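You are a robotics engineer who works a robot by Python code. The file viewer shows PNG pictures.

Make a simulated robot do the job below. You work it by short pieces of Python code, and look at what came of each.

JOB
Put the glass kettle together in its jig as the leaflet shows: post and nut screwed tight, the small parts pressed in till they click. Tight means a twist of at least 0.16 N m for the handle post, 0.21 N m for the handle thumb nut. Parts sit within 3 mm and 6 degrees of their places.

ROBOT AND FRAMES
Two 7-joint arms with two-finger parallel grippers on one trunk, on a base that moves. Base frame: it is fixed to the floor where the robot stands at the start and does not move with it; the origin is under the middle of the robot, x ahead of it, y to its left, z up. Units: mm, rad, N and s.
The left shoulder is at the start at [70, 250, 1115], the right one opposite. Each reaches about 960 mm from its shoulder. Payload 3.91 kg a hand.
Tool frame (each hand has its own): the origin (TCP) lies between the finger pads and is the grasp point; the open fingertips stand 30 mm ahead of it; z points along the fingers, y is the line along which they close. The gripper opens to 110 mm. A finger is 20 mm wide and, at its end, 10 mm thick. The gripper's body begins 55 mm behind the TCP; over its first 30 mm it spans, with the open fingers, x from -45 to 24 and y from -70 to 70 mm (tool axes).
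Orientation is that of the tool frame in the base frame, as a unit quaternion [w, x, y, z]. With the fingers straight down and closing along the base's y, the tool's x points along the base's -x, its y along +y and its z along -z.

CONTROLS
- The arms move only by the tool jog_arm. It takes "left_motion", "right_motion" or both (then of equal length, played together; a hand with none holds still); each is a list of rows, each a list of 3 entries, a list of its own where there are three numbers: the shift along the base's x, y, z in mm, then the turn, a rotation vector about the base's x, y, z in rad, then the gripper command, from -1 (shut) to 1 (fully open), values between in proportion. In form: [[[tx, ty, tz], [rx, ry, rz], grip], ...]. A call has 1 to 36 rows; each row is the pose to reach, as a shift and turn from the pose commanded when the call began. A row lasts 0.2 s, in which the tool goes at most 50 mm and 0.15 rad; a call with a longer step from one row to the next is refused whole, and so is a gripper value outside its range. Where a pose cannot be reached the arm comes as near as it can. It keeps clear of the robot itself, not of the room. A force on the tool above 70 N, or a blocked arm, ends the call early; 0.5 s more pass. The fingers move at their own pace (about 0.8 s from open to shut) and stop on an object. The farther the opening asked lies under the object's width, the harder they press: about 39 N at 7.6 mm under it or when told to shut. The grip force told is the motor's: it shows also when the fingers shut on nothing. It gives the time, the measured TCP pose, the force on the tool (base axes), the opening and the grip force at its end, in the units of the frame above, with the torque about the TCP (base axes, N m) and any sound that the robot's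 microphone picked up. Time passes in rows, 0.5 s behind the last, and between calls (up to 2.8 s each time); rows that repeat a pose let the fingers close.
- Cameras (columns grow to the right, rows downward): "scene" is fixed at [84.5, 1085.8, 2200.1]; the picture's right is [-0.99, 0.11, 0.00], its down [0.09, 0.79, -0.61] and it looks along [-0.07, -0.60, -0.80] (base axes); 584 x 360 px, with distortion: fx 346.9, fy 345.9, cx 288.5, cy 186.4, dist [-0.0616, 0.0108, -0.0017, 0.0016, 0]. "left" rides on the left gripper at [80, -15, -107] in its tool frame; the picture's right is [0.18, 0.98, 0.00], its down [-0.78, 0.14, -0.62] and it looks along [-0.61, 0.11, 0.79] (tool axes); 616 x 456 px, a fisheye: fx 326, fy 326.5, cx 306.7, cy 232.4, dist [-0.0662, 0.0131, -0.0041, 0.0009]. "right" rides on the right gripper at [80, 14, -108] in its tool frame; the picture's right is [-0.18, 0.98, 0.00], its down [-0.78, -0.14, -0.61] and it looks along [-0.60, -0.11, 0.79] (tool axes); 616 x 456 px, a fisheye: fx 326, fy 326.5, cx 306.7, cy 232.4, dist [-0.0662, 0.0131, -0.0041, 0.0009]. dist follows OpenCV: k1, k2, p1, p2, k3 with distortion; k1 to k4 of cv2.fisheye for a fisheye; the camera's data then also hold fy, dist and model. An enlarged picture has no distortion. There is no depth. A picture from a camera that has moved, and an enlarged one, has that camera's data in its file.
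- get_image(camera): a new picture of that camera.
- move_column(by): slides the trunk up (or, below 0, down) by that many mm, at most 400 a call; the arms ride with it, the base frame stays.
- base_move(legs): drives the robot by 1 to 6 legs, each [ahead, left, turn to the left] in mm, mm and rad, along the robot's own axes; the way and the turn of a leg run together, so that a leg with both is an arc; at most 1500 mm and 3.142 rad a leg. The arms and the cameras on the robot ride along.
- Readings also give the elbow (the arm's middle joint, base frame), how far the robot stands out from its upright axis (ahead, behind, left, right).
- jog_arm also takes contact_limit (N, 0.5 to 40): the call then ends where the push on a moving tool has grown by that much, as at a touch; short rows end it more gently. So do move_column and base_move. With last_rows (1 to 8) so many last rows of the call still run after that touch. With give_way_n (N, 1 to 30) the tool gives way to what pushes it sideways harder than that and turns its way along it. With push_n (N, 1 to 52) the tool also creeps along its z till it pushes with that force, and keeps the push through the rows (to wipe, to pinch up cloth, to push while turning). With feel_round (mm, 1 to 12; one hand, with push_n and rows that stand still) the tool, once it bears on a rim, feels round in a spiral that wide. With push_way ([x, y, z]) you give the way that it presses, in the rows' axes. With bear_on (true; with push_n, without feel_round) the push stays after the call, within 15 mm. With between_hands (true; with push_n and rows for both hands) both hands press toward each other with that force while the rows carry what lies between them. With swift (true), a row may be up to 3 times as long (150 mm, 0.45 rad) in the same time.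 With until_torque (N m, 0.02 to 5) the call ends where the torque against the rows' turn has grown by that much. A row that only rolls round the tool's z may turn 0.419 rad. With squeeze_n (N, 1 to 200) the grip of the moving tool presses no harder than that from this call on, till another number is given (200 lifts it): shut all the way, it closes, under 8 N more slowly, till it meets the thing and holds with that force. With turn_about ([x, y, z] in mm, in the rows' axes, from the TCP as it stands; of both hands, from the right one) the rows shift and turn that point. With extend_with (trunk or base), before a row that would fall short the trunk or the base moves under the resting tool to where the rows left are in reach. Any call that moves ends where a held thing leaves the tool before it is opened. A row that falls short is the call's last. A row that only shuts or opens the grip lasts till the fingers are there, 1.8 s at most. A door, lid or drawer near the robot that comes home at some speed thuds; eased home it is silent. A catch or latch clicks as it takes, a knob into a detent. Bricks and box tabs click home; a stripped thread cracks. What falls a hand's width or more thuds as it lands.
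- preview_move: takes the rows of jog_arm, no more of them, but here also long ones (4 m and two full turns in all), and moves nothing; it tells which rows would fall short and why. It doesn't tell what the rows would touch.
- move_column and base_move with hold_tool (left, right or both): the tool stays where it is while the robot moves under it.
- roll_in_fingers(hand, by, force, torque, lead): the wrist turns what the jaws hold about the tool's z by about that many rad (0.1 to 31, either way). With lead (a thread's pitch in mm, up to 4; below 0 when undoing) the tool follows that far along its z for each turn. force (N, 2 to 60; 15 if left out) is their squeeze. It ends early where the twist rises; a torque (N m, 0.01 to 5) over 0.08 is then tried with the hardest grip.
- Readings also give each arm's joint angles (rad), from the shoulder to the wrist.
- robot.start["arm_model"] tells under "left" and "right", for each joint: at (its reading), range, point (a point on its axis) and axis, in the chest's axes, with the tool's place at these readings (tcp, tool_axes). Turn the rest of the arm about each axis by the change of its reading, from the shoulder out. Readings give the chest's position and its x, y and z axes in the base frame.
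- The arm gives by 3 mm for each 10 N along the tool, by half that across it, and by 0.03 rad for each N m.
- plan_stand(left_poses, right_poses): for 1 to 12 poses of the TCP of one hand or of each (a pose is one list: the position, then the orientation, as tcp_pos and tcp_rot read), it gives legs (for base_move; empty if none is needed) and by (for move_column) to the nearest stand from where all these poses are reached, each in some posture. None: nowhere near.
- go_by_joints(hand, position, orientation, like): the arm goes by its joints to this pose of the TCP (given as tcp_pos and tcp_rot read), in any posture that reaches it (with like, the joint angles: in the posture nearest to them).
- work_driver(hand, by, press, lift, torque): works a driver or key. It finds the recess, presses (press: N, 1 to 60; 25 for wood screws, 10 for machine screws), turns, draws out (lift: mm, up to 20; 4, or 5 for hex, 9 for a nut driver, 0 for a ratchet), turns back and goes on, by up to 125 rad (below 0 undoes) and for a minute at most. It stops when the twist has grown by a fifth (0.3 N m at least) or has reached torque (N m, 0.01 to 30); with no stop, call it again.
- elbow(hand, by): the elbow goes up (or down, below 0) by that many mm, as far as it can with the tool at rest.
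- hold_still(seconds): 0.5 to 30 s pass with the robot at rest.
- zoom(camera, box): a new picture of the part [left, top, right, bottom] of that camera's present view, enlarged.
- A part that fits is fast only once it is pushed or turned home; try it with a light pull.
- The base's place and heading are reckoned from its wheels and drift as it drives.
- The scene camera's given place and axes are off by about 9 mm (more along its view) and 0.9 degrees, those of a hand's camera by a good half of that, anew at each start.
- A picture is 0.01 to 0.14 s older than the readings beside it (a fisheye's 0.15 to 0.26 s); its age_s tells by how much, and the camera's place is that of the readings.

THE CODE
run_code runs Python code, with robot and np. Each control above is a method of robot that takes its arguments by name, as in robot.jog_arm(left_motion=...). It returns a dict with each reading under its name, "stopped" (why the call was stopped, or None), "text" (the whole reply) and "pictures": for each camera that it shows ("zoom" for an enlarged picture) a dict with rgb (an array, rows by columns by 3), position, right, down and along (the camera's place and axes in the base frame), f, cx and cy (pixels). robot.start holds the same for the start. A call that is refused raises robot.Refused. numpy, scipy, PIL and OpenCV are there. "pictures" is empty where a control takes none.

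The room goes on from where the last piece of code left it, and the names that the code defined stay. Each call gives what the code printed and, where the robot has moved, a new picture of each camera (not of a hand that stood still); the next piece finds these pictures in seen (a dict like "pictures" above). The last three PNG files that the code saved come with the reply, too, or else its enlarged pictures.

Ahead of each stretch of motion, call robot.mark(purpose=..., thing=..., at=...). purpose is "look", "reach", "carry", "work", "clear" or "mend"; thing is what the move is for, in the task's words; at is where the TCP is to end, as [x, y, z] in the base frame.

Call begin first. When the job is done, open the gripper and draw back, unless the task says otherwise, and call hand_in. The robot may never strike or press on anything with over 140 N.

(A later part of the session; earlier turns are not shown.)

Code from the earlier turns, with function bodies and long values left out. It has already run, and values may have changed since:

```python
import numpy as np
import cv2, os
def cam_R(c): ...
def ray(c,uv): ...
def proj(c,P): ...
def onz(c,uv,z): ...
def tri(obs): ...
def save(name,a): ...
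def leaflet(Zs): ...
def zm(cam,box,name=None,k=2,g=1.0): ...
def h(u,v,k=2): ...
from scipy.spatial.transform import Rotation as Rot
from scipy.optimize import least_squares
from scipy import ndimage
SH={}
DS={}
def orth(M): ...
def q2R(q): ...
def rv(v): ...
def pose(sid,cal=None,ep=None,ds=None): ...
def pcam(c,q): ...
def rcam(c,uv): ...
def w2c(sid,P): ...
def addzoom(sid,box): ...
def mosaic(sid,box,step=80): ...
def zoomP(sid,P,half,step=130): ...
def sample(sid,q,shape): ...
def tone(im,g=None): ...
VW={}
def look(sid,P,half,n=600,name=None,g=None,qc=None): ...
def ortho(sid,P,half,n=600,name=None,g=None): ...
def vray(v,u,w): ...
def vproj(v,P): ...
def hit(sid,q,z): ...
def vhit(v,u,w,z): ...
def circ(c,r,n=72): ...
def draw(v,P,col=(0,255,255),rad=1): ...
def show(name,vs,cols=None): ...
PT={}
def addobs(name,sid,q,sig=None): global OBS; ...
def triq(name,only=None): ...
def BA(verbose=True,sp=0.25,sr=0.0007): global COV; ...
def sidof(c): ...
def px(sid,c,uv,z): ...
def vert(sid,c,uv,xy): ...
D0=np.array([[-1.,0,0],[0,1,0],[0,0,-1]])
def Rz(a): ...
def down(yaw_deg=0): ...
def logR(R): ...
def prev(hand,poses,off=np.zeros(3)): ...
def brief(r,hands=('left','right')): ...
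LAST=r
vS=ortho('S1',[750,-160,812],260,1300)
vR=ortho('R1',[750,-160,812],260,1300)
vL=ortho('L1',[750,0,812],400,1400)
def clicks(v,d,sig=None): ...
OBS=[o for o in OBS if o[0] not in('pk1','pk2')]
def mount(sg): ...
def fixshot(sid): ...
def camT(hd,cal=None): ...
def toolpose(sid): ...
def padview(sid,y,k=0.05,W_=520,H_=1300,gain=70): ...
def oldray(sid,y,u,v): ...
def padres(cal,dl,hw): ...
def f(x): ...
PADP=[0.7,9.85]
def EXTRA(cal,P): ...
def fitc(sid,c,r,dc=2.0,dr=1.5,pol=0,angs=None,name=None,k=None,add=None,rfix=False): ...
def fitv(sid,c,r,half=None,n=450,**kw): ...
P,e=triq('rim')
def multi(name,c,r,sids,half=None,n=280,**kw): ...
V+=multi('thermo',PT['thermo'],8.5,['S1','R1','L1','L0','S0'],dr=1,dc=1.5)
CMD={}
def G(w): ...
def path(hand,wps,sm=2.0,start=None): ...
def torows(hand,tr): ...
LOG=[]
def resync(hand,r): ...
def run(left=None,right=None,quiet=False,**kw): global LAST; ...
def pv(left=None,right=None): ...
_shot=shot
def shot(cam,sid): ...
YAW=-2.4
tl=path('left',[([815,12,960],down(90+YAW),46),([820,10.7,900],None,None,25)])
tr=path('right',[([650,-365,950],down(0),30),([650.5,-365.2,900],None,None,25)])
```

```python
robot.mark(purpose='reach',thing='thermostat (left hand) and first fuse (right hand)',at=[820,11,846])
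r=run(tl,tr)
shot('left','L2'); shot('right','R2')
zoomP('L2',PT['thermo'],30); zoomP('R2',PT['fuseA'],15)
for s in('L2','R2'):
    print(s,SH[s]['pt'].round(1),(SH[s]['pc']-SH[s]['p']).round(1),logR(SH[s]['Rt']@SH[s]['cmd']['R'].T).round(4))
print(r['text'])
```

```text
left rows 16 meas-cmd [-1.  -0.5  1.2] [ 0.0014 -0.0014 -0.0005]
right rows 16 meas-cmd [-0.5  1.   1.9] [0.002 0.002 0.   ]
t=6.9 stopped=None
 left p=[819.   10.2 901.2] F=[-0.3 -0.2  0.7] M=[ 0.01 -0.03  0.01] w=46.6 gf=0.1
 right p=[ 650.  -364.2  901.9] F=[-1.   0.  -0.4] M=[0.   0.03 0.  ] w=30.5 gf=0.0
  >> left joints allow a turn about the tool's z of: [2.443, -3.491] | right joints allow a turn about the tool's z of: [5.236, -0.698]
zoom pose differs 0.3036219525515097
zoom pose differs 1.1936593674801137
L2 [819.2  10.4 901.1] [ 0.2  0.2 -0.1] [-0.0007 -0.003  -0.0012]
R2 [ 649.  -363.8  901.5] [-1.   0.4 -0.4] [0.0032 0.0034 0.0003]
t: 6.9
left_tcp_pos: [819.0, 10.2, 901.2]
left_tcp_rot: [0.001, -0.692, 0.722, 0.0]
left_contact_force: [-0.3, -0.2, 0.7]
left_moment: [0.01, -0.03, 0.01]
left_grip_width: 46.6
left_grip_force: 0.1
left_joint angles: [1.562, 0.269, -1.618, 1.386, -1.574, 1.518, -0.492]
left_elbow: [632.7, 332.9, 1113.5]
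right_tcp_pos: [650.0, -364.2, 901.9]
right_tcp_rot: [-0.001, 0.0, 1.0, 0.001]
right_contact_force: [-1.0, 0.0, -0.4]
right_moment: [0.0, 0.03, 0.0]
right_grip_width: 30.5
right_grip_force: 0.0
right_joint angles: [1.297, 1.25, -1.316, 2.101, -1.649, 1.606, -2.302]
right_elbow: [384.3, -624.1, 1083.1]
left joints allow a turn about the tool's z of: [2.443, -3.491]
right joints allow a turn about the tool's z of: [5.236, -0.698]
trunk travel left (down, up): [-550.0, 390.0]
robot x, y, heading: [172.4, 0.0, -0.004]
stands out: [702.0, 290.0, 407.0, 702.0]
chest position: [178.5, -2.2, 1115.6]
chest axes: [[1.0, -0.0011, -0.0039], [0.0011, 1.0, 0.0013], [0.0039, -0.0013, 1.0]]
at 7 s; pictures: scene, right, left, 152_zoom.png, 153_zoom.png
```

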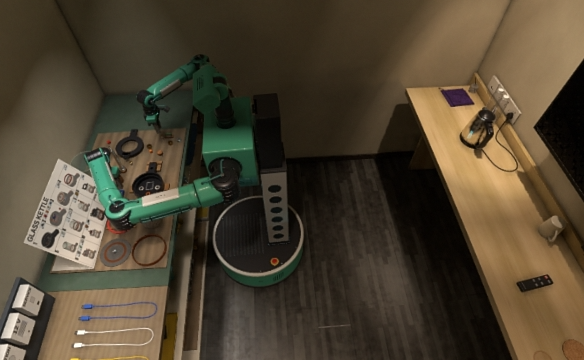

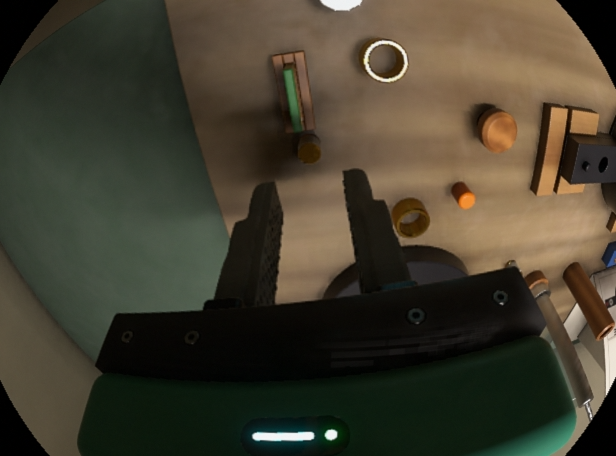

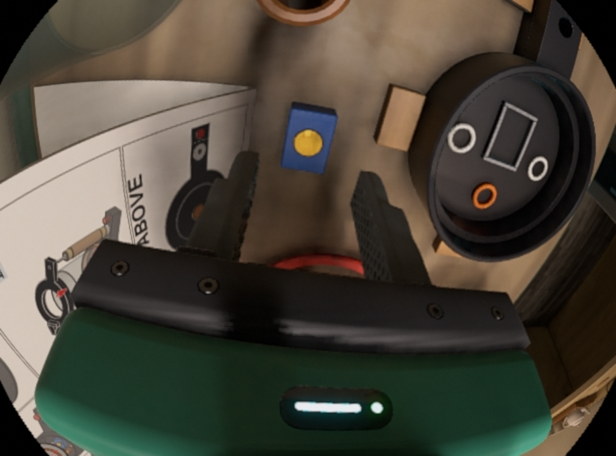

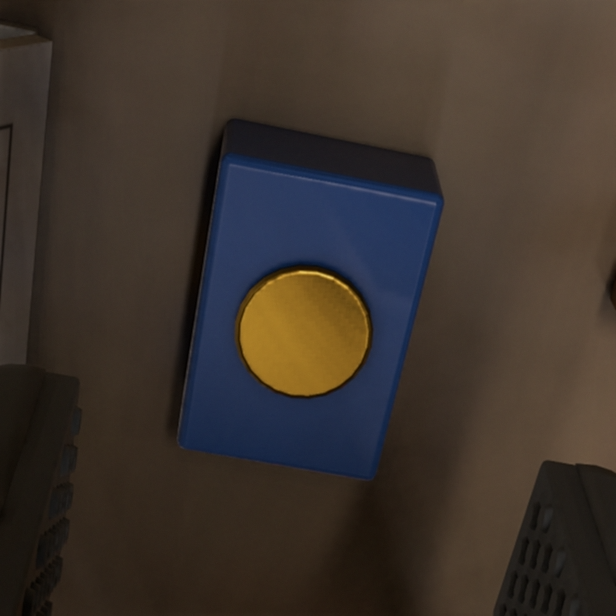

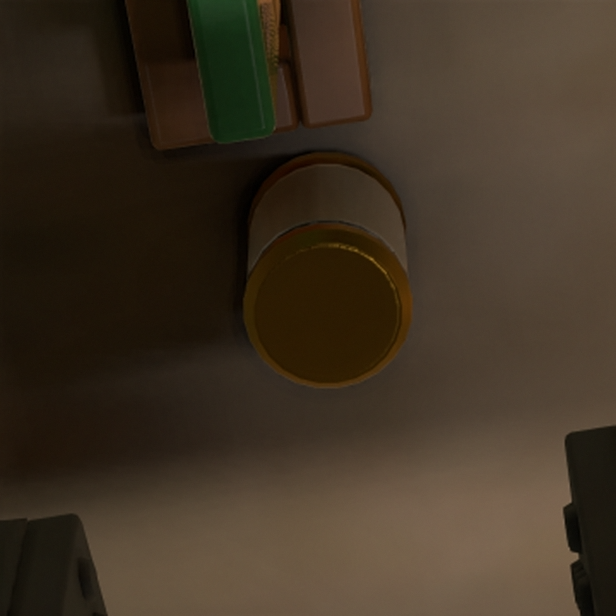

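```python
_az=addzoom
def addzoom(sid,box):
    s=SH[sid]; H_,W_=s['base']['rgb'].shape[:2]
    b=[int(max(0,box[0])),int(max(0,box[1])),int(min(W_,box[2])),int(min(H_,box[3]))]
    if b[2]-b[0]<8 or b[3]-b[1]<8: return None
    z=robot.zoom(camera=s['cam'],box=b)['pictures']['zoom']
    d=np.linalg.norm(z['position']-s['base']['position'])
    if d>0.15: print('zoom pose differs',d)
    s['pics'].append(z); return z
mosaic('L2',[420,10,600,260],75); mosaic('L2',[200,140,275,270],70); mosaic('L2',[345,165,420,285],70)
mosaic('R2',[265,20,616,245],80); mosaic('R2',[225,175,300,305],70); mosaic('R2',[335,165,400,295],70)
V=[]
V+=multi('sockO',PT['sockO'],10.8,['L2'],dr=.6,dc=2.5,pol=-1)
V+=multi('sockW2',PT['sockW2'],11,['L2'],dr=.6,dc=2.5,pol=-1)
V+=multi('sockW1',PT['sockW1'],11,['L2','R1','S1','L0'],dr=.6,dc=2.5,pol=-1)
V+=multi('thermo',PT['thermo'],8.6,['L2'],dr=.4,dc=2.5)
V+=multi('fuseA',PT['fuseA'],6,['R2'],dr=.4,dc=2.5)
V+=multi('lamp',PT['lamp'],5,['R2'],dr=.4,dc=2.5,pol=-1)
V+=multi('hole',PT['hole'],7.5,['L2','R2','R1','L1','L0','S1'],dr=.8,dc=2.5,pol=1)
V+=multi('ferA',PT['ferA'],12.8,['R2','R1','R0'],dr=.6,dc=2.5,pol=-1)
V+=multi('ferB',PT['ferB'],12.8,['R2','R1'],dr=.6,dc=2.5)
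show('d',V,5)
show('e',[padview('L2',-23.3-.7,k=.08,W_=340,H_=800),padview('L2',23.3+.7,k=.08,W_=340,H_=800),padview('R2',-15.25-.7,k=.08,W_=340,H_=800)])
```

```text
sockO [678.48  28.75 818.6 ] r [np.float64(10.99)] {'S1': 0.23, 'R1': 0.3, 'L1': 0.34, 'L0': 0.2, 'R0': 0.22, 'L2': 0.44}
sockW2 [717.84 -10.84 818.46] r [np.float64(10.98)] {'S1': 0.26, 'R1': 0.26, 'L1': 0.34, 'L0': 0.11, 'R0': 0.18, 'L2': 0.64}
sockW1 [636.02  -7.31 818.32] r [np.float64(11.03), np.float64(11.05), np.float64(10.96), np.float64(11.05)] {'L1': 0.93, 'L2': 0.69, 'R1': 0.3, 'S1': 0.1, 'L0': 0.36}
thermo [819.44  10.79 826.46] r [np.float64(8.36)] {'S1': 0.49, 'R1': 0.22, 'L1': 0.31, 'L0': 0.3, 'S0': 0.23, 'L2': 1.05}
fuseA [ 648.34 -364.96  827.41] r [np.float64(6.08)] {'S0': 0.41, 'S1': 0.48, 'R1': 0.44, 'L1': 0.21, 'L0': 0.83, 'R0': 0.52, 'R2': 0.72}
lamp [ 699.55 -260.75  825.67] r [np.float64(4.82)] {'S1': 0.6, 'R1': 0.53, 'L1': 0.73, 'L0': 0.8, 'R0': 0.35, 'R2': 1.38}
hole [ 671.92 -121.04  838.29] r [np.float64(7.65), np.float64(7.64), np.float64(7.67), np.float64(7.87), np.float64(7.68), np.float64(7.4)] {'L2': 0.24, 'R2': 0.9, 'R1': 0.62, 'L1': 0.34, 'L0': 0.37, 'S1': 0.3}
ferA [ 598.11 -312.78  823.76] r [np.float64(12.5), np.float64(12.52), np.float64(12.43)] {'L0': 1.39, 'S0': 0.8, 'S1': 0.86, 'L1': 0.84, 'R2': 0.85, 'R1': 0.49, 'R0': 0.72}
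ferB [ 713.8  -301.5   823.99] r [np.float64(13.35), np.float64(12.45)] {'R0': 0.46, 'L0': 1.73, 'S1': 0.75, 'L1': 0.37, 'R2': 0.83, 'R1': 0.86}
at 7 s; pictures: d.png, e.png
```

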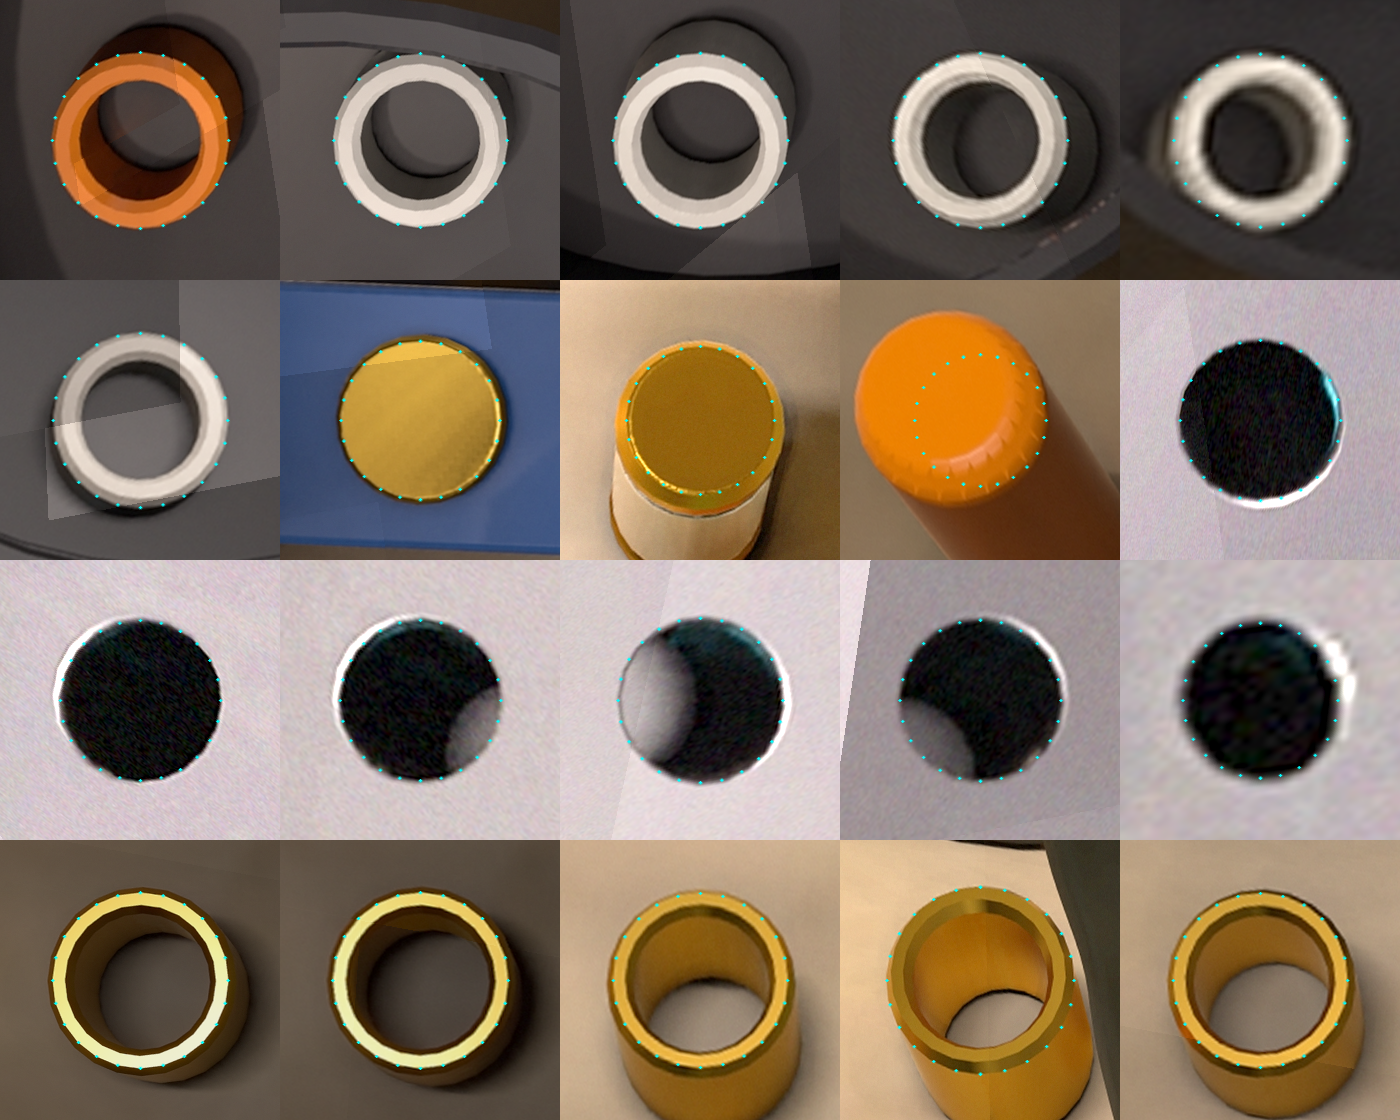

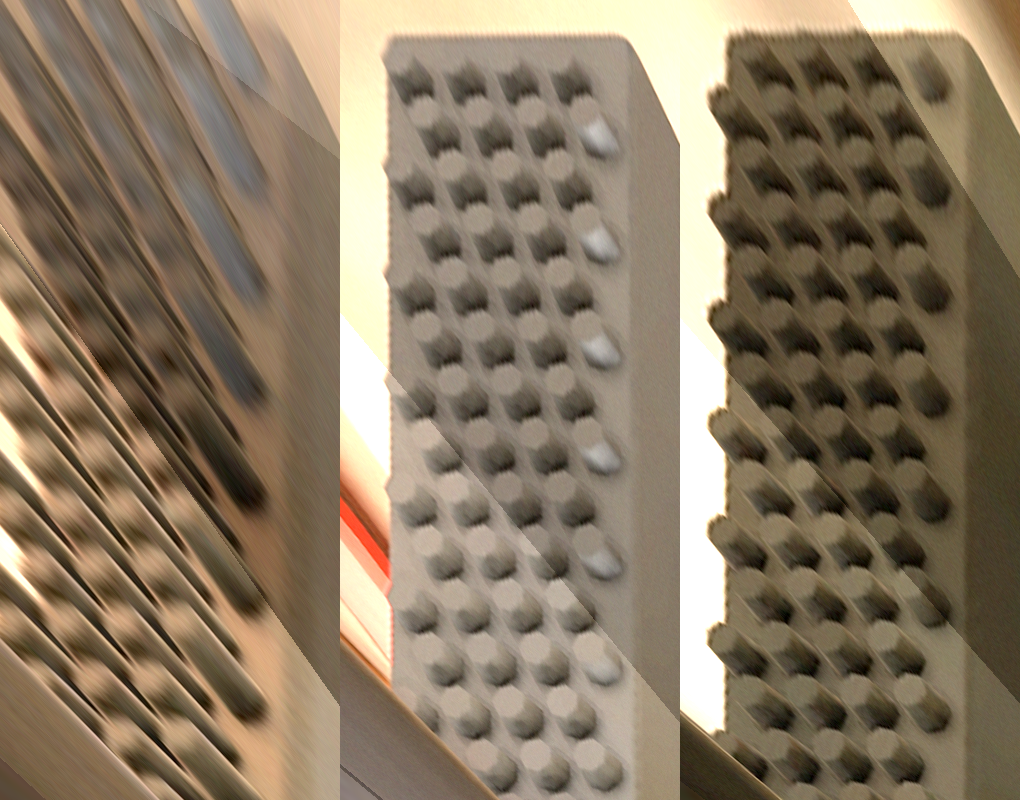

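```python
def rmobs(name,sid=None):
    global OBS
    OBS=[o for o in OBS if not(o[0]==name and (sid is None or o[1]==sid))]
rmobs('lamp','R2'); rmobs('ferB','R2')
BA(1,sp=0.6,sr=0.0015)
for s in DS: print(s,DS[s].round(4))
for k in('thermo','fuseA','sockO','sockW1','sockW2','hole','pkFL','pkFR','pkNL','pkNR','rim','peg','lamp'): print(k,PT[k].round(2),triq(k)[1])
a=ortho('L2',[820,10,824.3],30,700,'a'); b=look('R2',PT['fuseA']-[0,0,10],22,700,'b')
for z in(805,807,827.3): draw(b,circ([*PT['fuseA'][:2],z],7,24))
c=ortho('L2',[676,-23,818.4],32,700,'c'); d=look('R1',PT['thermo']-[0,0,10],35,700,'d')
show('f',[a,b,c,d],2)
```

```text
cost 59.5 n 107
left [-1.233   4.3433  4.6068 -0.0031  0.0077 -0.0061] sd [0.2079 0.1883 0.0682 0.0014 0.0013 0.0006]
right [-1.6883 -1.3325  4.2378  0.0059 -0.0051 -0.0015] sd [0.1895 0.19   0.0657 0.0014 0.0012 0.0007]
scene [ 2.5979 -0.1338 -0.3297 -0.0135 -0.0066  0.008 ] sd [4.1306 4.4001 3.9594 0.0022 0.0023 0.002 ]
ep 0 [ 0.9489 -0.2272 -0.0427 -0.0007 -0.0003 -0.0008]
L0 [-0.1088  0.0219 -0.1403 -0.0014 -0.0006  0.0006]
R0 [ 0.1141 -0.0232  0.0789  0.0001 -0.0005 -0.0009]
L1 [-0.1039 -0.1976 -0.3471 -0.0001  0.0018  0.0006]
R1 [-0.199   0.3752  0.1668  0.0018  0.0006 -0.0004]
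L2 [ 0.2255  0.2468  0.3098  0.0004 -0.0003  0.0007]
R2 [ 0.0866 -0.4244 -0.0688 -0.0001 -0.0001 -0.0011]
thermo [818.73  10.76 826.71] {'S1': 0.31, 'R1': 0.03, 'L1': 0.17, 'L0': 0.18, 'S0': 0.18, 'L2': 0.14}
fuseA [ 647.77 -364.77  827.99] {'S0': 0.46, 'S1': 0.47, 'R1': 0.18, 'L1': 0.25, 'L0': 0.75, 'R0': 0.28, 'R2': 0.13}
sockO [677.98  28.97 818.72] {'S1': 0.4, 'R1': 0.16, 'L1': 0.13, 'L0': 0.09, 'R0': 0.15, 'L2': 0.22}
sockW1 [635.3   -7.2  818.55] {'L1': 0.71, 'L2': 0.17, 'R1': 0.2, 'S1': 0.22, 'L0': 0.4}
sockW2 [717.27 -10.7  818.57] {'S1': 0.08, 'R1': 0.06, 'L1': 0.27, 'L0': 0.03, 'R0': 0.09, 'L2': 0.09}
hole [ 671.55 -121.12  838.19] {'L2': 0.01, 'R2': 0.12, 'R1': 0.04, 'L1': 0.18, 'L0': 0.24, 'S1': 0.06}
pkFL [693.97  -0.11 818.64] {'S1': 0.15, 'R1': 0.09, 'L1': 0.19}
pkFR [691.98 -47.22 819.08] {'S1': 0.26, 'R1': 0.26, 'L1': 0.29}
pkNL [658.94   0.99 818.78] {'S1': 0.1, 'R1': 0.07, 'L1': 0.04}
pkNR [657.29 -46.04 819.01] {'S1': 0.22, 'R1': 0.1, 'L1': 0.23}
rim [676.42  -9.09 851.46] {'S1': 0.28, 'R1': 0.14, 'L1': 0.23, 'L0': 0.46}
peg [ 670.14 -151.22  843.74] {'S1': 0.42, 'R1': 0.28, 'L1': 0.45, 'L0': 0.38}
lamp [ 698.85 -260.17  826.63] {'S1': 0.39, 'R1': 0.15, 'L1': 0.6, 'L0': 0.95, 'R0': 0.13}
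at 7 s; pictures: f.png
```

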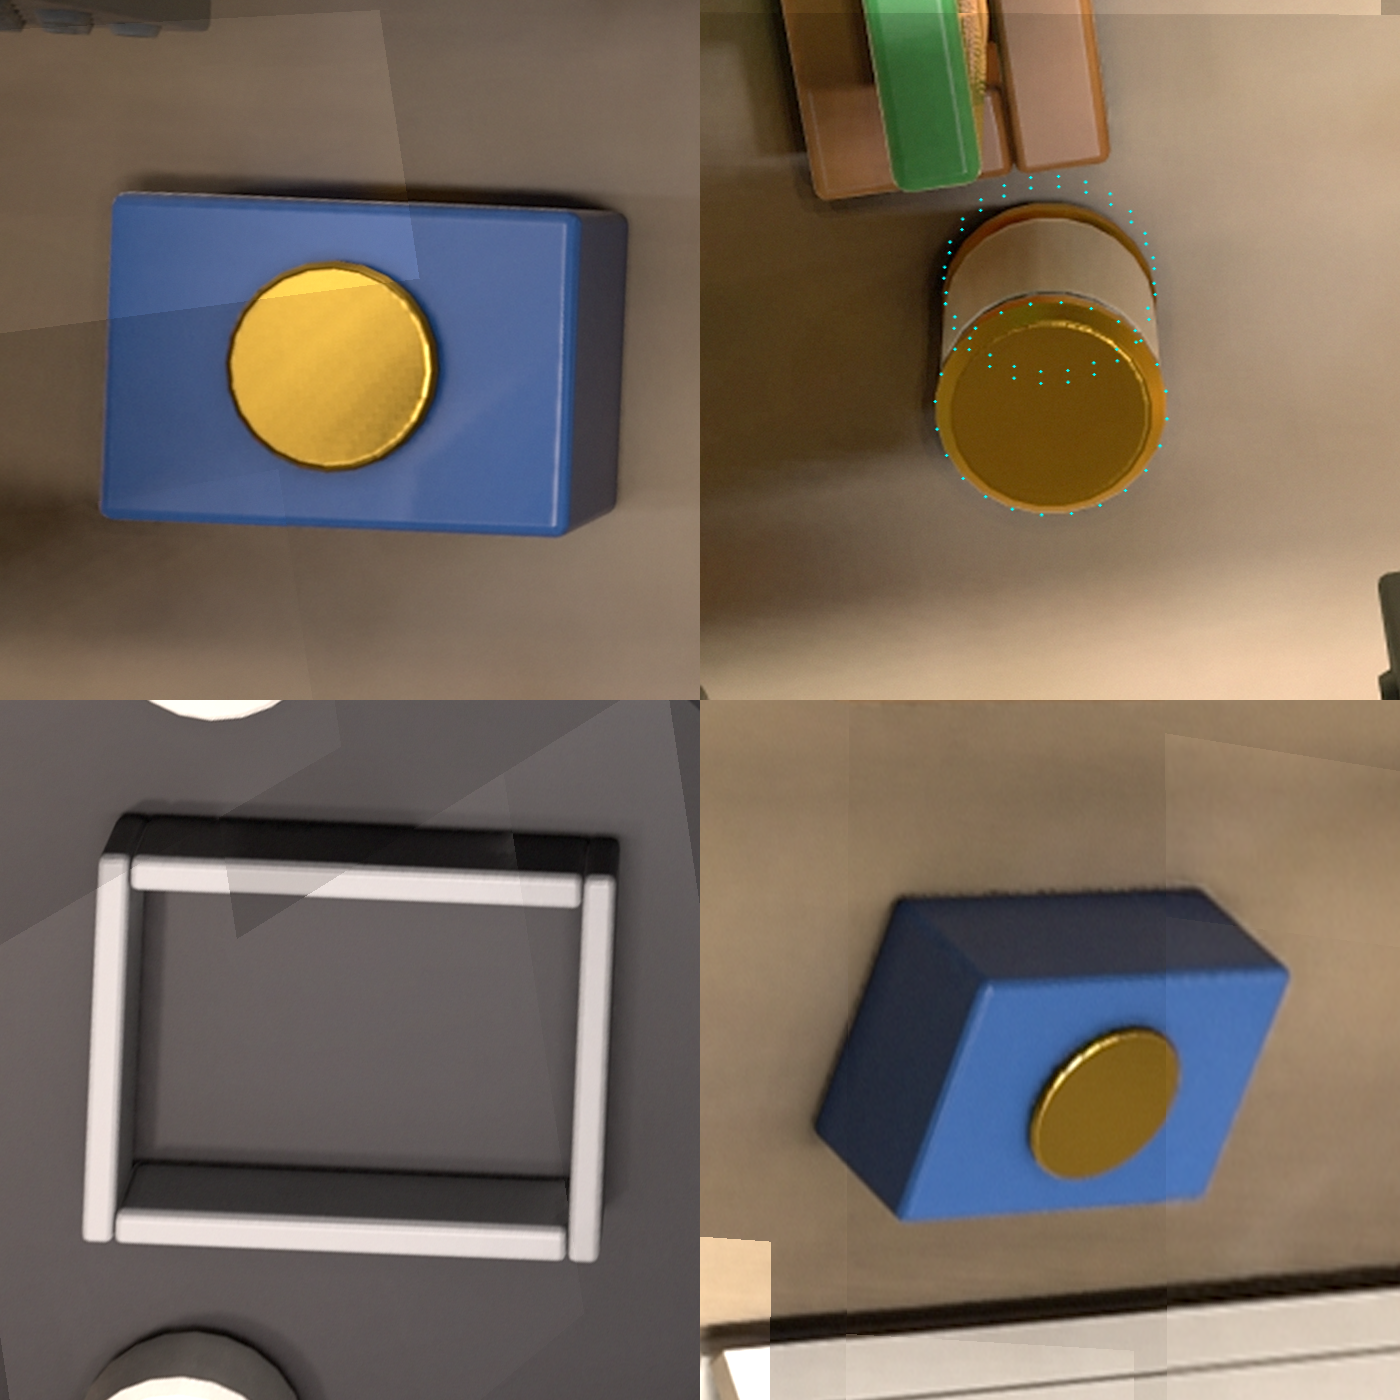

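```python
def vz(v,u,w,xy):
    p,R=pose(v['sid']); d=R@vray(v,u,w); t=((np.array(xy[:2])-p[:2])@d[:2])/(d[:2]@d[:2]); return p+d*t
addobs('thc','L2',vray(VW['a'],566,532)); addobs('thc','R1',vray(VW['d'],290,284))
P,e=triq('thc'); print('corner',P,e); rmobs('thc')
print(vz(VW['a'],616,510,P),vz(VW['d'],200,200,P))
P2=vhit(VW['d'],587,272,P[2]); print(P2,vz(VW['d'],502,188,P2))
P3=vhit(VW['d'],202,519,P[2]); print(P3,vz(VW['d'],115,428,P3))
A=vhit(VW['c'],340,518,818.6); print('floor',vz(VW['c'],352,471,A))
# jig block corners
v1=ortho('R2',[670,-150,818],60,700,'a'); v2=ortho('R1',[670,-150,818],60,700,'b')
show('g',[v1,v2])
for hd,s,k in(('left','L2','thermo'),('right','R2','fuseA')):
    p,R=toolpose(s); print(hd,'tool',p.round(2),'cmd',CMD[hd]['p'],'target-tool',(PT[k]-p).round(2),logR(R@CMD[hd]['R'].T).round(4))
```

```text
corner [804.21252893  -8.3324618  825.05666759] {'L2': 0.48, 'R1': 0.48}
[804.15497217  -8.36008363 808.21211925] [804.09826619  -8.24602272 809.58596005]
[805.79852052  30.45943934 825.05666759] [805.4618981   30.68948071 809.59372816]
[831.29808595  -9.06047133 825.05666759] [831.29192011  -9.05530919 808.85779213]
floor [660.80742095 -22.17854913 813.6760108 ]
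left tool [819.4   10.67 901.39] cmd [820.   10.7 900. ] target-tool [ -0.67   0.09 -74.68] [-0.0004 -0.0033 -0.0005]
right tool [ 649.05 -364.29  901.43] cmd [ 650.5 -365.2  900. ] target-tool [ -1.28  -0.48 -73.44] [ 0.0031  0.0034 -0.0008]
at 7 s; pictures: g.png
```

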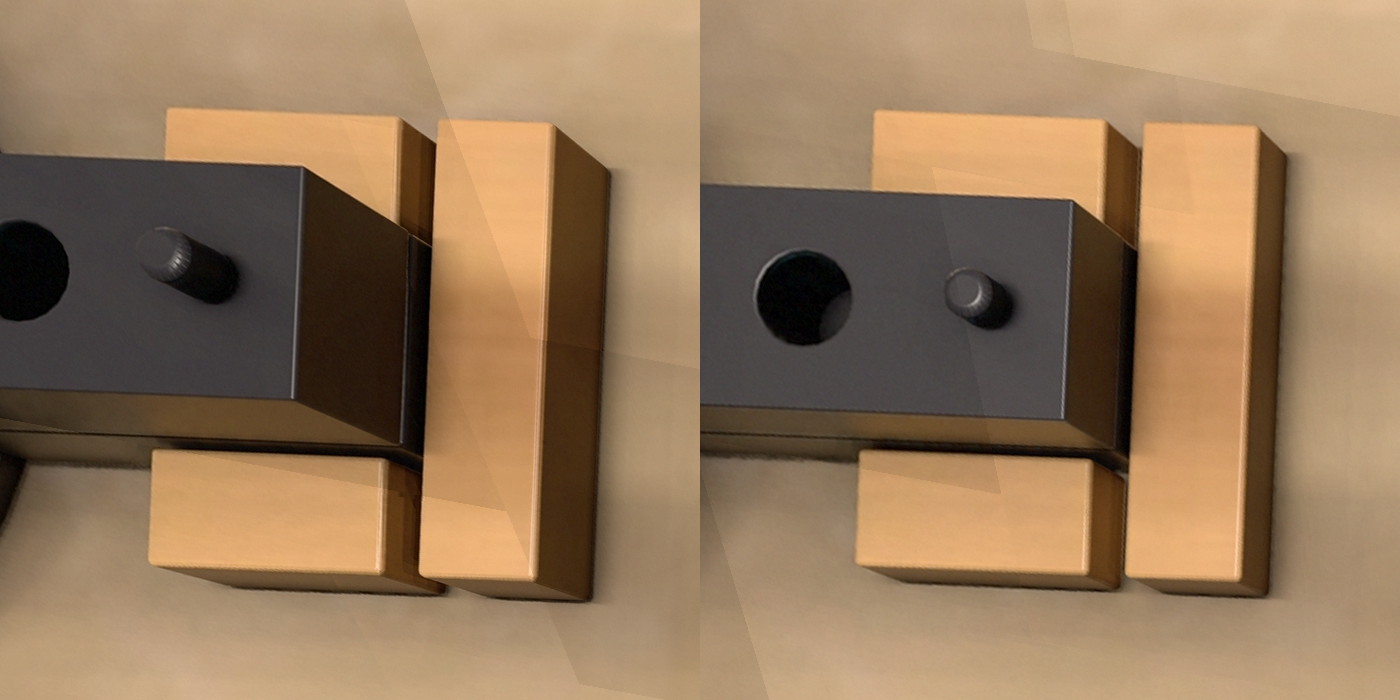

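```python
ZT=808.8; YAW=-2.2
def sync(sid,rot=False):
    hd=SH[sid]['cam']; p,R=toolpose(sid); d=p-CMD[hd]['p']; CMD[hd]['p']=p.copy()
    if rot: CMD[hd]['R']=R.copy()
    return d.round(2)
def here(hd,w=None,n=1):
    c=CMD[hd]; return [(c['p'].copy(),c['R'].copy(),c['g'] if w is None else G(w))]*n
def then(hd,tr,w,n=1):
    return tr+[(tr[-1][0],tr[-1][1],G(w))]*n
sync('L2'); sync('R2')
tl=path('left',[([818.7,10.8,846.3],down(90+YAW),40,18)]); tr=path('right',[([649.0,-364.8,847],down(0),26,18)])
r=run(tl,tr,)
r=run(here('left',0),here('right',0))
shot('left','L3'); shot('right','R3')
zoomP('L3',PT['thermo'],28); zoomP('R3',PT['fuseA'],15)
a=ortho('L3',[818.7,10.8,825],30,700,'a'); b=ortho('R3',PT['fuseA'],20,700,'b')
show('a',[a,b])
```

```text
left rows 6 meas-cmd [-1.1 -0.6 -0.9] [-0.0013  0.0043 -0.0012]
right rows 6 meas-cmd [ 1.1 -0.2 -1.1] [ 0.006 -0.004 -0.002]
t=8.8 stopped=None
 left p=[817.6  10.2 845.4] F=[ 0.3 -0.1 -0.5] M=[-0.01  0.    0.03] w=40.3 gf=0.0
 right p=[ 650.1 -365.   845.9] F=[ 0.5  0.1 -0.3] M=[ 0.   -0.01  0.01] w=26.1 gf=0.1
  >> left joints allow a turn about the tool's z of: [2.443, -3.491] | right joints allow a turn about the tool's z of: [5.236, -0.698]
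left rows 1 meas-cmd [-0.9 -0.3 -1. ] [ 0.0001  0.0057 -0.0012]
right rows 1 meas-cmd [ 1.1  0.1 -1.4] [ 0.006 -0.002 -0.002]
t=9.4 stopped=None
 left p=[817.8  10.5 845.3] F=[-0.2  0.2  0.2] M=[ 0.   -0.01  0.01] w=26.9 gf=39.0
 right p=[ 650.1 -364.7  845.6] F=[ 0.8  0.  -0.8] M=[-0.04 -0.03  0.  ] w=12.4 gf=38.7
  >> left joints allow a turn about the tool's z of: [2.443, -3.491] | right joints allow a turn about the tool's z of: [5.236, -0.698]
at 9 s; pictures: scene, right, left, a.png
```

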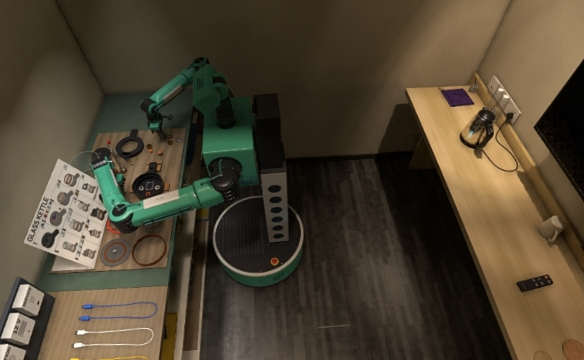

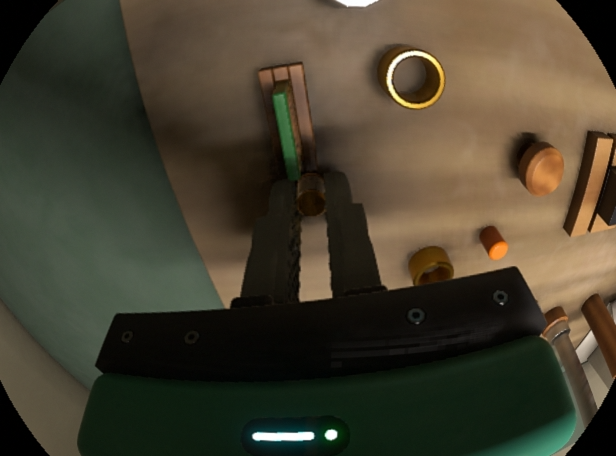

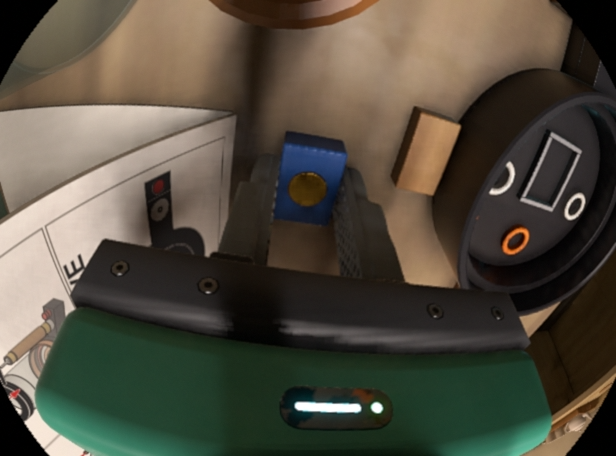

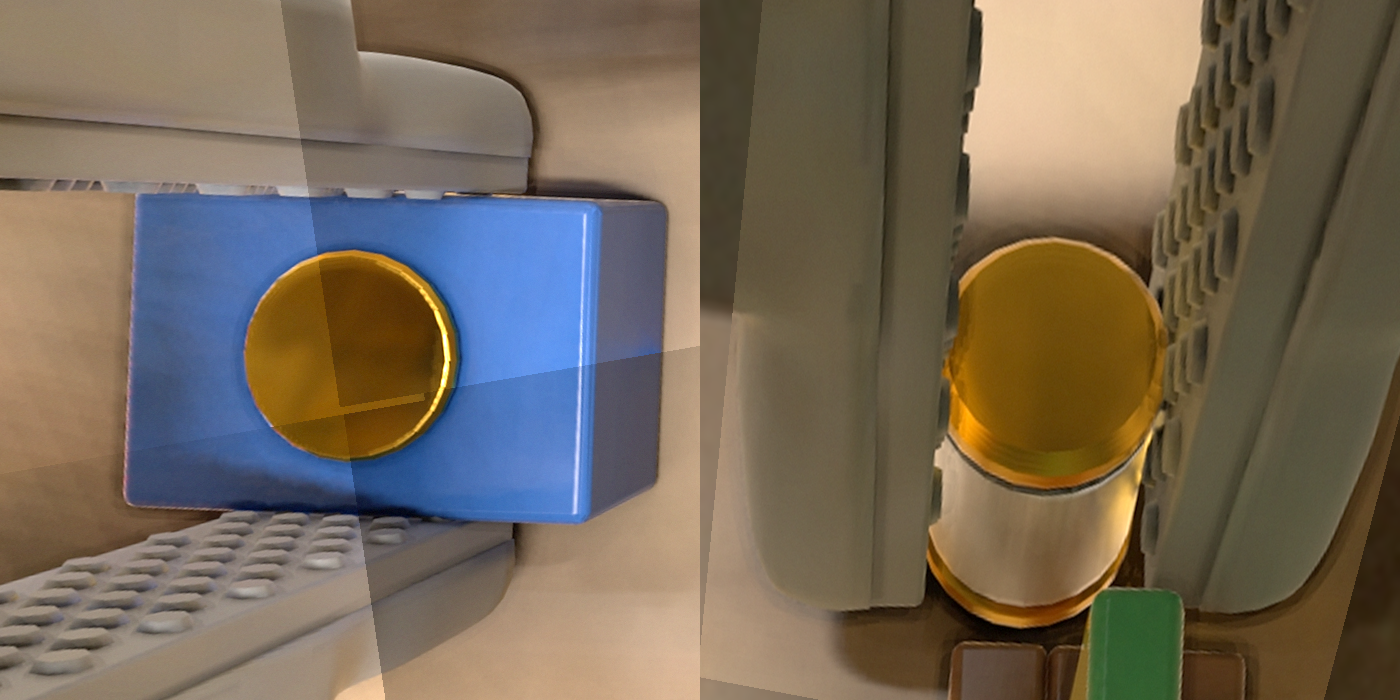

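```python
def locate(sid,sp=0.6,sr=0.002,verbose=True):
    ob=[o for o in OBS if o[1]==sid and o[0] in PT]
    def f(x):
        p,R=pose(sid,ds={sid:x}); out=[]
        for n,_,q,s in ob:
            d=(PT[n]-p)@R; D=np.linalg.norm(d); out+=list((d/D-q)/np.hypot(s,0.12/D))
        return np.r_[out,x[:3]/sp,x[3:]/sr]
    res=least_squares(f,np.zeros(6),x_scale=[1,1,1,.002,.002,.002]); DS[sid]=res.x
    if verbose:
        p,R=pose(sid); e={n:round(float(np.linalg.norm(np.cross((PT[n]-p)@R,q))),2) for n,_,q,s in ob}
        pt,Rt=toolpose(sid)
        print(sid,'ds',res.x.round(4),e,'tool',pt.round(2),'tilt',logR(Rt@SH[sid]['cmd']['R'].T).round(4))
KN={'sockO':(11,-1),'sockW1':(11,-1),'sockW2':(11,-1),'hole':(7.65,1),'ferA':(12.5,-1),'ferB':(12.5,0),'rim':(76,0)}
def see(sid,names,zoom=True,dc=2.5,n=280):
    vs=[]
    for k in names:
        r_,pol=KN[k]
        if zoom: zoomP(sid,PT[k],r_+5)
        C,R_=fitc(sid,PT[k],r_,dc=dc,dr=0.35,pol=pol,add=k)
        v=ortho(sid,C,r_*1.25+4,n); draw(v,circ(C,R_,24)); vs.append(v); print(' ',k,(C-PT[k]).round(2),'r %.2f'%R_)
    return vs
def intool(sid,P):
    p,R=toolpose(sid); return (np.array(P)-p)@R
V=see('L3',['sockO','sockW1'])+see('R3',['ferA'])
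locate('L3'); locate('R3')
v=fitv('L3',PT['thermo'],8.4,n=280,dr=.3); V.append(v); HT=intool('L3',v['C']); print('thermo top in tool',HT)
v=fitv('R3',PT['fuseA']-[0,0,1],7,n=280,dr=.1,angs=[(-70,70),(130,230)]); V.append(v); HF=intool('R3',v['C']+[0,0,1]); print('fuse top in tool',HF)
show('b',V,5)
```

```text
sockO [ 0.53 -1.04  0.  ] r 11.01
  sockW1 [ 0.53 -1.03  0.  ] r 11.06
  ferA [ 0.48 -1.34  0.  ] r 12.28
L3 ds [-0.0989  0.5107  0.193   0.001   0.0004 -0.001 ] {'sockO': 0.05, 'sockW1': 0.07} tool [818.52  11.08 845.6 ] tilt [-0.0001  0.0048 -0.0032]
R3 ds [-0.4346  1.0016  0.2175  0.0015  0.0005  0.0005] {'ferA': 0.06} tool [ 648.63 -363.96  845.69] tilt [ 0.0067  0.0001 -0.0018]
L3 [818.2   10.83 826.71] r 8.61
thermo top in tool [ 0.25971471  0.2228788  18.89656282]
R3 [ 647.64 -363.67  826.99] r 6.90
fuse top in tool [ 0.98571231  0.16905946 17.7048391 ]
at 9 s; pictures: b.png
```

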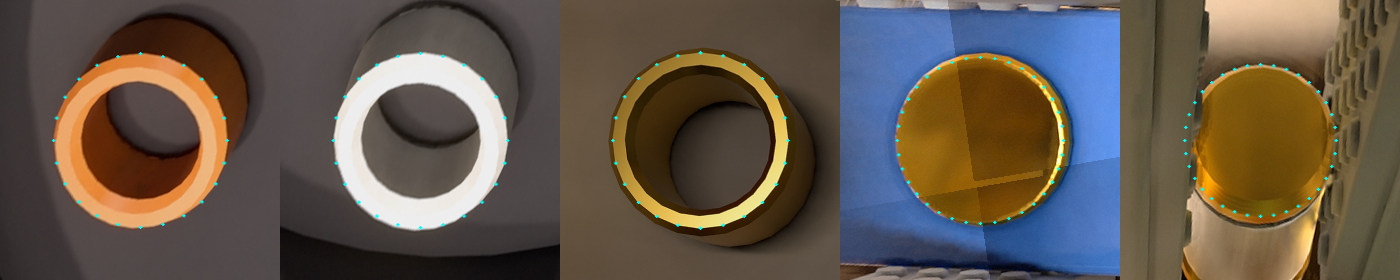

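```python
sync('L3'); sync('R3')
PK=np.array([675.35,-22.95,818.7])
robot.mark(purpose='carry',thing='thermostat to its pocket in the base',at=[675.4,-23,851])
tl=path('left',[([815,10,905],None,None,28),([676,-23,908],None,None,42),([675.4,-22.7,860.5],None,None,20)])
tr=path('right',[([650,-364,895],None,None,20),([642,-265,915],down(YAW),None,20)])
r=run(tl,tr)
shot('left','L4'); shot('right','R4')
zoomP('L4',PK,40)
V=see('L4',['sockW1','sockW2'])+see('R4',['hole','ferA'])
locate('L4'); locate('R4')
p,R=toolpose('L4'); top=p+R@HT
v=fitv('L4',top,8.4,n=280,dr=.3); V.append(v); print('in tool',intool('L4',v['C']))
show('a',V,5)
show('b',[ortho('L4',PK,34,700,'a'),ortho('L4',p+R@(HT+[0,0,17.4]),34,700,'b')])
```

```text
left rows 10 meas-cmd [-0.9 -0.8  0.1] [ 0.0015  0.007  -0.0012]
right rows 10 meas-cmd [ 2.8 -0.6  2.3] [0.002  0.002  0.0044]
t=11.9 stopped=None
 left p=[674.5 -23.5 860.6] F=[-0.5  0.4 -0.1] M=[ 0.   -0.01  0.  ] w=26.9 gf=39.1
 right p=[ 644.8 -265.6  917.3] F=[-0.8  0.6  0.4] M=[-0.03  0.03  0.01] w=12.4 gf=38.6
  >> left joints allow a turn about the tool's z of: [2.793, -3.142] | right joints allow a turn about the tool's z of: [4.887, -0.873]
  sockW1 [ 0.56 -0.88  0.  ] r 10.93
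  sockW2 [ 0.57 -0.75  0.  ] r 10.99
  hole [-1.07 -1.87  0.  ] r 7.63
  ferA [ 0.52 -0.27  0.  ] r 12.70
L4 ds [-0.4013  0.5686  0.0338  0.001   0.0009 -0.    ] {'sockW1': 0.06, 'sockW2': 0.06} tool [674.54 -22.5  860.52] tilt [-0.0008  0.0044 -0.0032]
R4 ds [-0.4889  0.2724  1.313   0.0026 -0.0004 -0.0023] {'hole': 0.22, 'ferA': 0.16} tool [ 642.8  -265.12  917.57] tilt [0.0032 0.0015 0.0033]
L4 [674.3  -22.89 841.62] r 8.47
in tool [ 0.3812279   0.13650149 18.89630117]
at 12 s; pictures: scene, right, left, a.png, b.png
```

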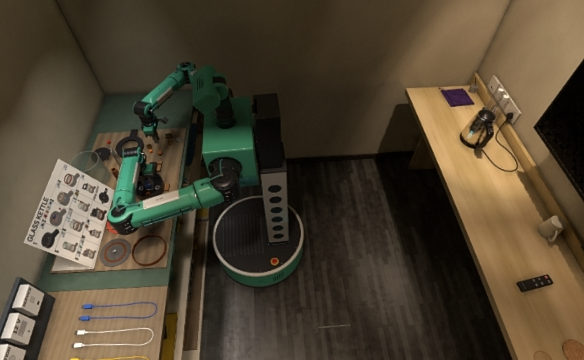

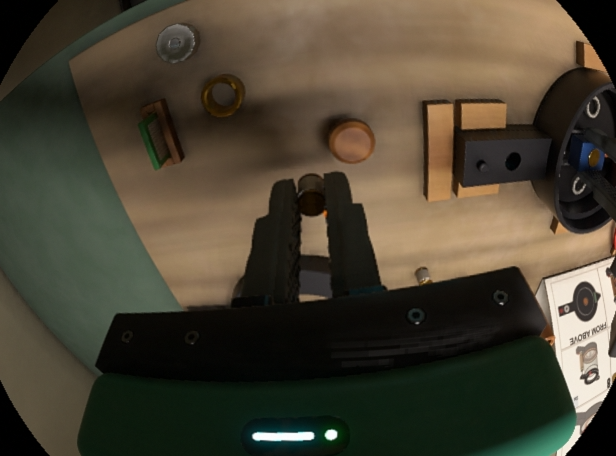

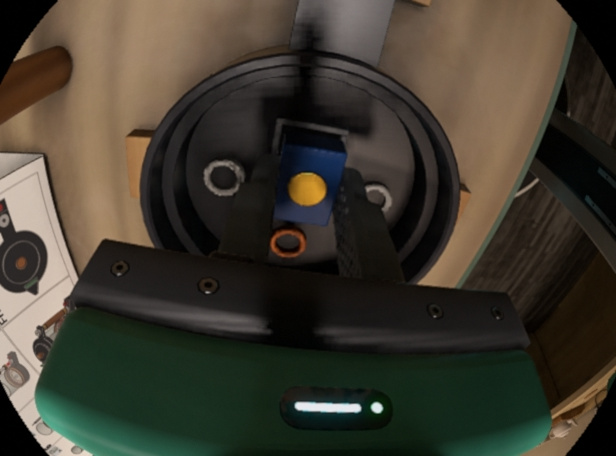

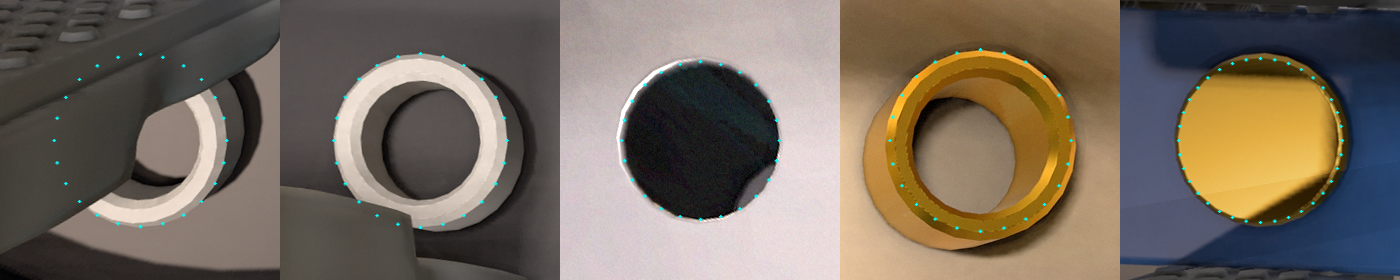

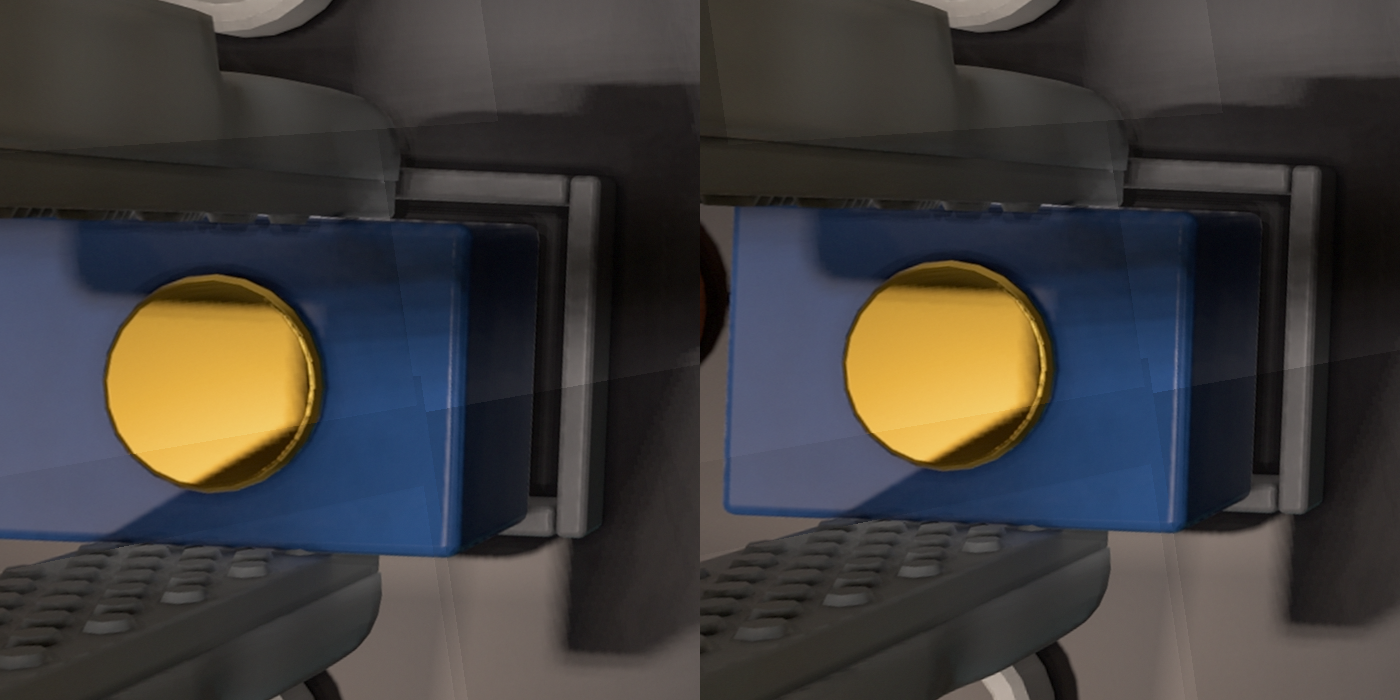

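```python
def line(hd,pts,step=2.0,R=None):
    c=CMD[hd]; p=c['p']; out=[]
    for q in pts:
        q=np.array(q,float); n=max(1,int(np.ceil(np.linalg.norm(q-p)/step)))
        out+=[(p+(q-p)*(i+1)/n,c['R'] if R is None else R,c['g']) for i in range(n)]; p=q
    return out
sync('L4'); sync('R4')
p=CMD['left']['p']; t=p+[1.15,-0.05,0]
r=run(left=line('left',[t-[0,0,1.5],t-[0,0,13]],2.0),contact_limit=7)
print(r['text'])
```

```text
left rows 7 meas-cmd [ 1.4 -0.1  2.9] [ 0.0001  0.0057 -0.0012]
t=14.1 stopped=stopped in row 7 (left hand): the force on the tool changed by as much as was asked; the commanded pose now lies on the row's line, as far along as the tool got
 left p=[677.1 -22.7 850.4] F=[-0.4 -0.2  0.2] M=[0.03 0.03 0.  ] w=26.9 gf=39.3
  >> left joints allow a turn about the tool's z of: [2.793, -3.142] | heard: snap | stopped in row 7 (left hand): the force on the tool changed by as much as was asked; the commanded pose now lies on the row's line, as far along as the tool got
t: 14.1
left_tcp_pos: [677.1, -22.7, 850.4]
left_tcp_rot: [-0.002, -0.693, 0.721, 0.002]
left_contact_force: [-0.4, -0.2, 0.2]
left_moment: [0.03, 0.03, 0.0]
left_grip_width: 26.9
left_grip_force: 39.3
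left_joint angles: [1.503, 0.29, -1.686, 1.791, -1.665, 1.454, -0.099]
left_elbow: [633.6, 342.4, 1088.2]
right_tcp_pos: [644.8, -265.7, 917.2]
right_tcp_rot: [-0.001, 0.017, 1.0, 0.001]
right_contact_force: [0.0, 0.1, -0.6]
right_moment: [0.0, 0.01, -0.01]
right_grip_width: 12.4
right_grip_force: 39.5
right_joint angles: [1.33, 1.033, -1.307, 2.166, -1.644, 1.681, -1.995]
right_elbow: [458.7, -584.2, 1070.0]
left joints allow a turn about the tool's z of: [2.793, -3.142]
trunk travel left (down, up): [-552.0, 388.0]
robot x, y, heading: [172.4, 0.0, -0.004]
stands out: [560.0, 290.0, 407.0, 660.0]
chest position: [177.8, -2.9, 1116.6]
chest axes: [[1.0, -0.0011, -0.0038], [0.0011, 1.0, 0.0012], [0.0038, -0.0012, 1.0]]
heard: snap
stopped in row 7 (left hand): the force on the tool changed by as much as was asked; the commanded pose now lies on the row's line, as far along as the tool got
at 14 s; pictures: scene, left
```

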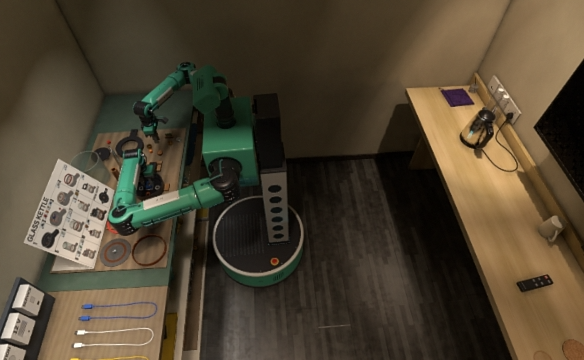

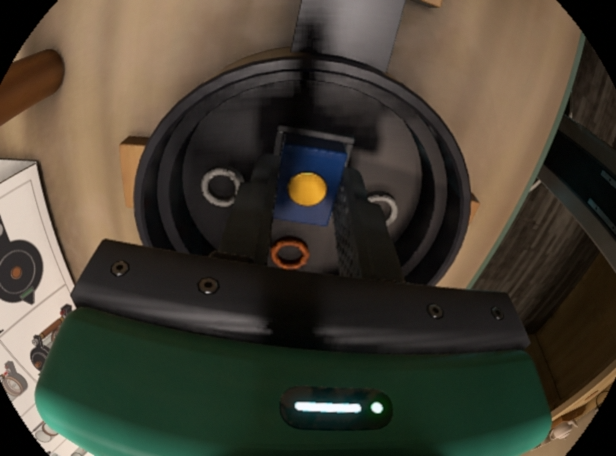

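```python
def rel(hd,d,n=1,w=None):
    c=CMD[hd]; return [(c['p']+np.array(d,float),c['R'],c['g'] if w is None else G(w))]*n
robot.mark(purpose='work',thing='thermostat: light pull to check the click',at=[675.5,-23,851.5])
r=run(left=rel('left',[0,0,1.5],4))
print([l for l in r['text'].split('\n') if 'mean' in l or 'force' in l])
shot('left','L5'); V=see('L5',['sockW2','sockO']); locate('L5')
p,R=toolpose('L5'); v=fitv('L5',p+R@HT,8.4,n=280,dr=.3) if zoomP('L5',PK,30) is None else None
print('in tool',intool('L5',v['C'])); show('a',V+[v])
```

```text
left rows 4 meas-cmd [ 0.1 -0.5 -1.5] [ 0.0014  0.0014 -0.    ]
t=14.9 stopped=None
 left p=[677.2 -23.2 850.4] F=[-0.8  1.2 -3.6] M=[ 0.04 -0.02 -0.02] w=26.9 gf=38.9
  >> left joints allow a turn about the tool's z of: [2.793, -3.142]
['left_contact_force: [-0.8, 1.2, -3.6]', 'left_mean force: [-0.33, 0.6, -3.19]', 'left_grip_force: 38.9', 'right_contact_force: [0.1, -0.4, 0.2]', 'right_mean force: [-0.21, -0.03, 0.02]', 'right_grip_force: 38.9']
  sockW2 [ 0.81 -0.97  0.  ] r 11.01
  sockO [ 0.68 -0.95  0.  ] r 10.99
L5 ds [-0.5783  0.7087  0.0043  0.001   0.0008  0.0004] {'sockW2': 0.12, 'sockO': 0.07} tool [675.86 -22.81 850.66] tilt [ 0.0011 -0.0019 -0.0015]
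L5 [675.67 -23.18 831.77] r 8.49
in tool [ 0.39247553  0.10482492 18.89597398]
at 15 s; pictures: scene, a.png
```

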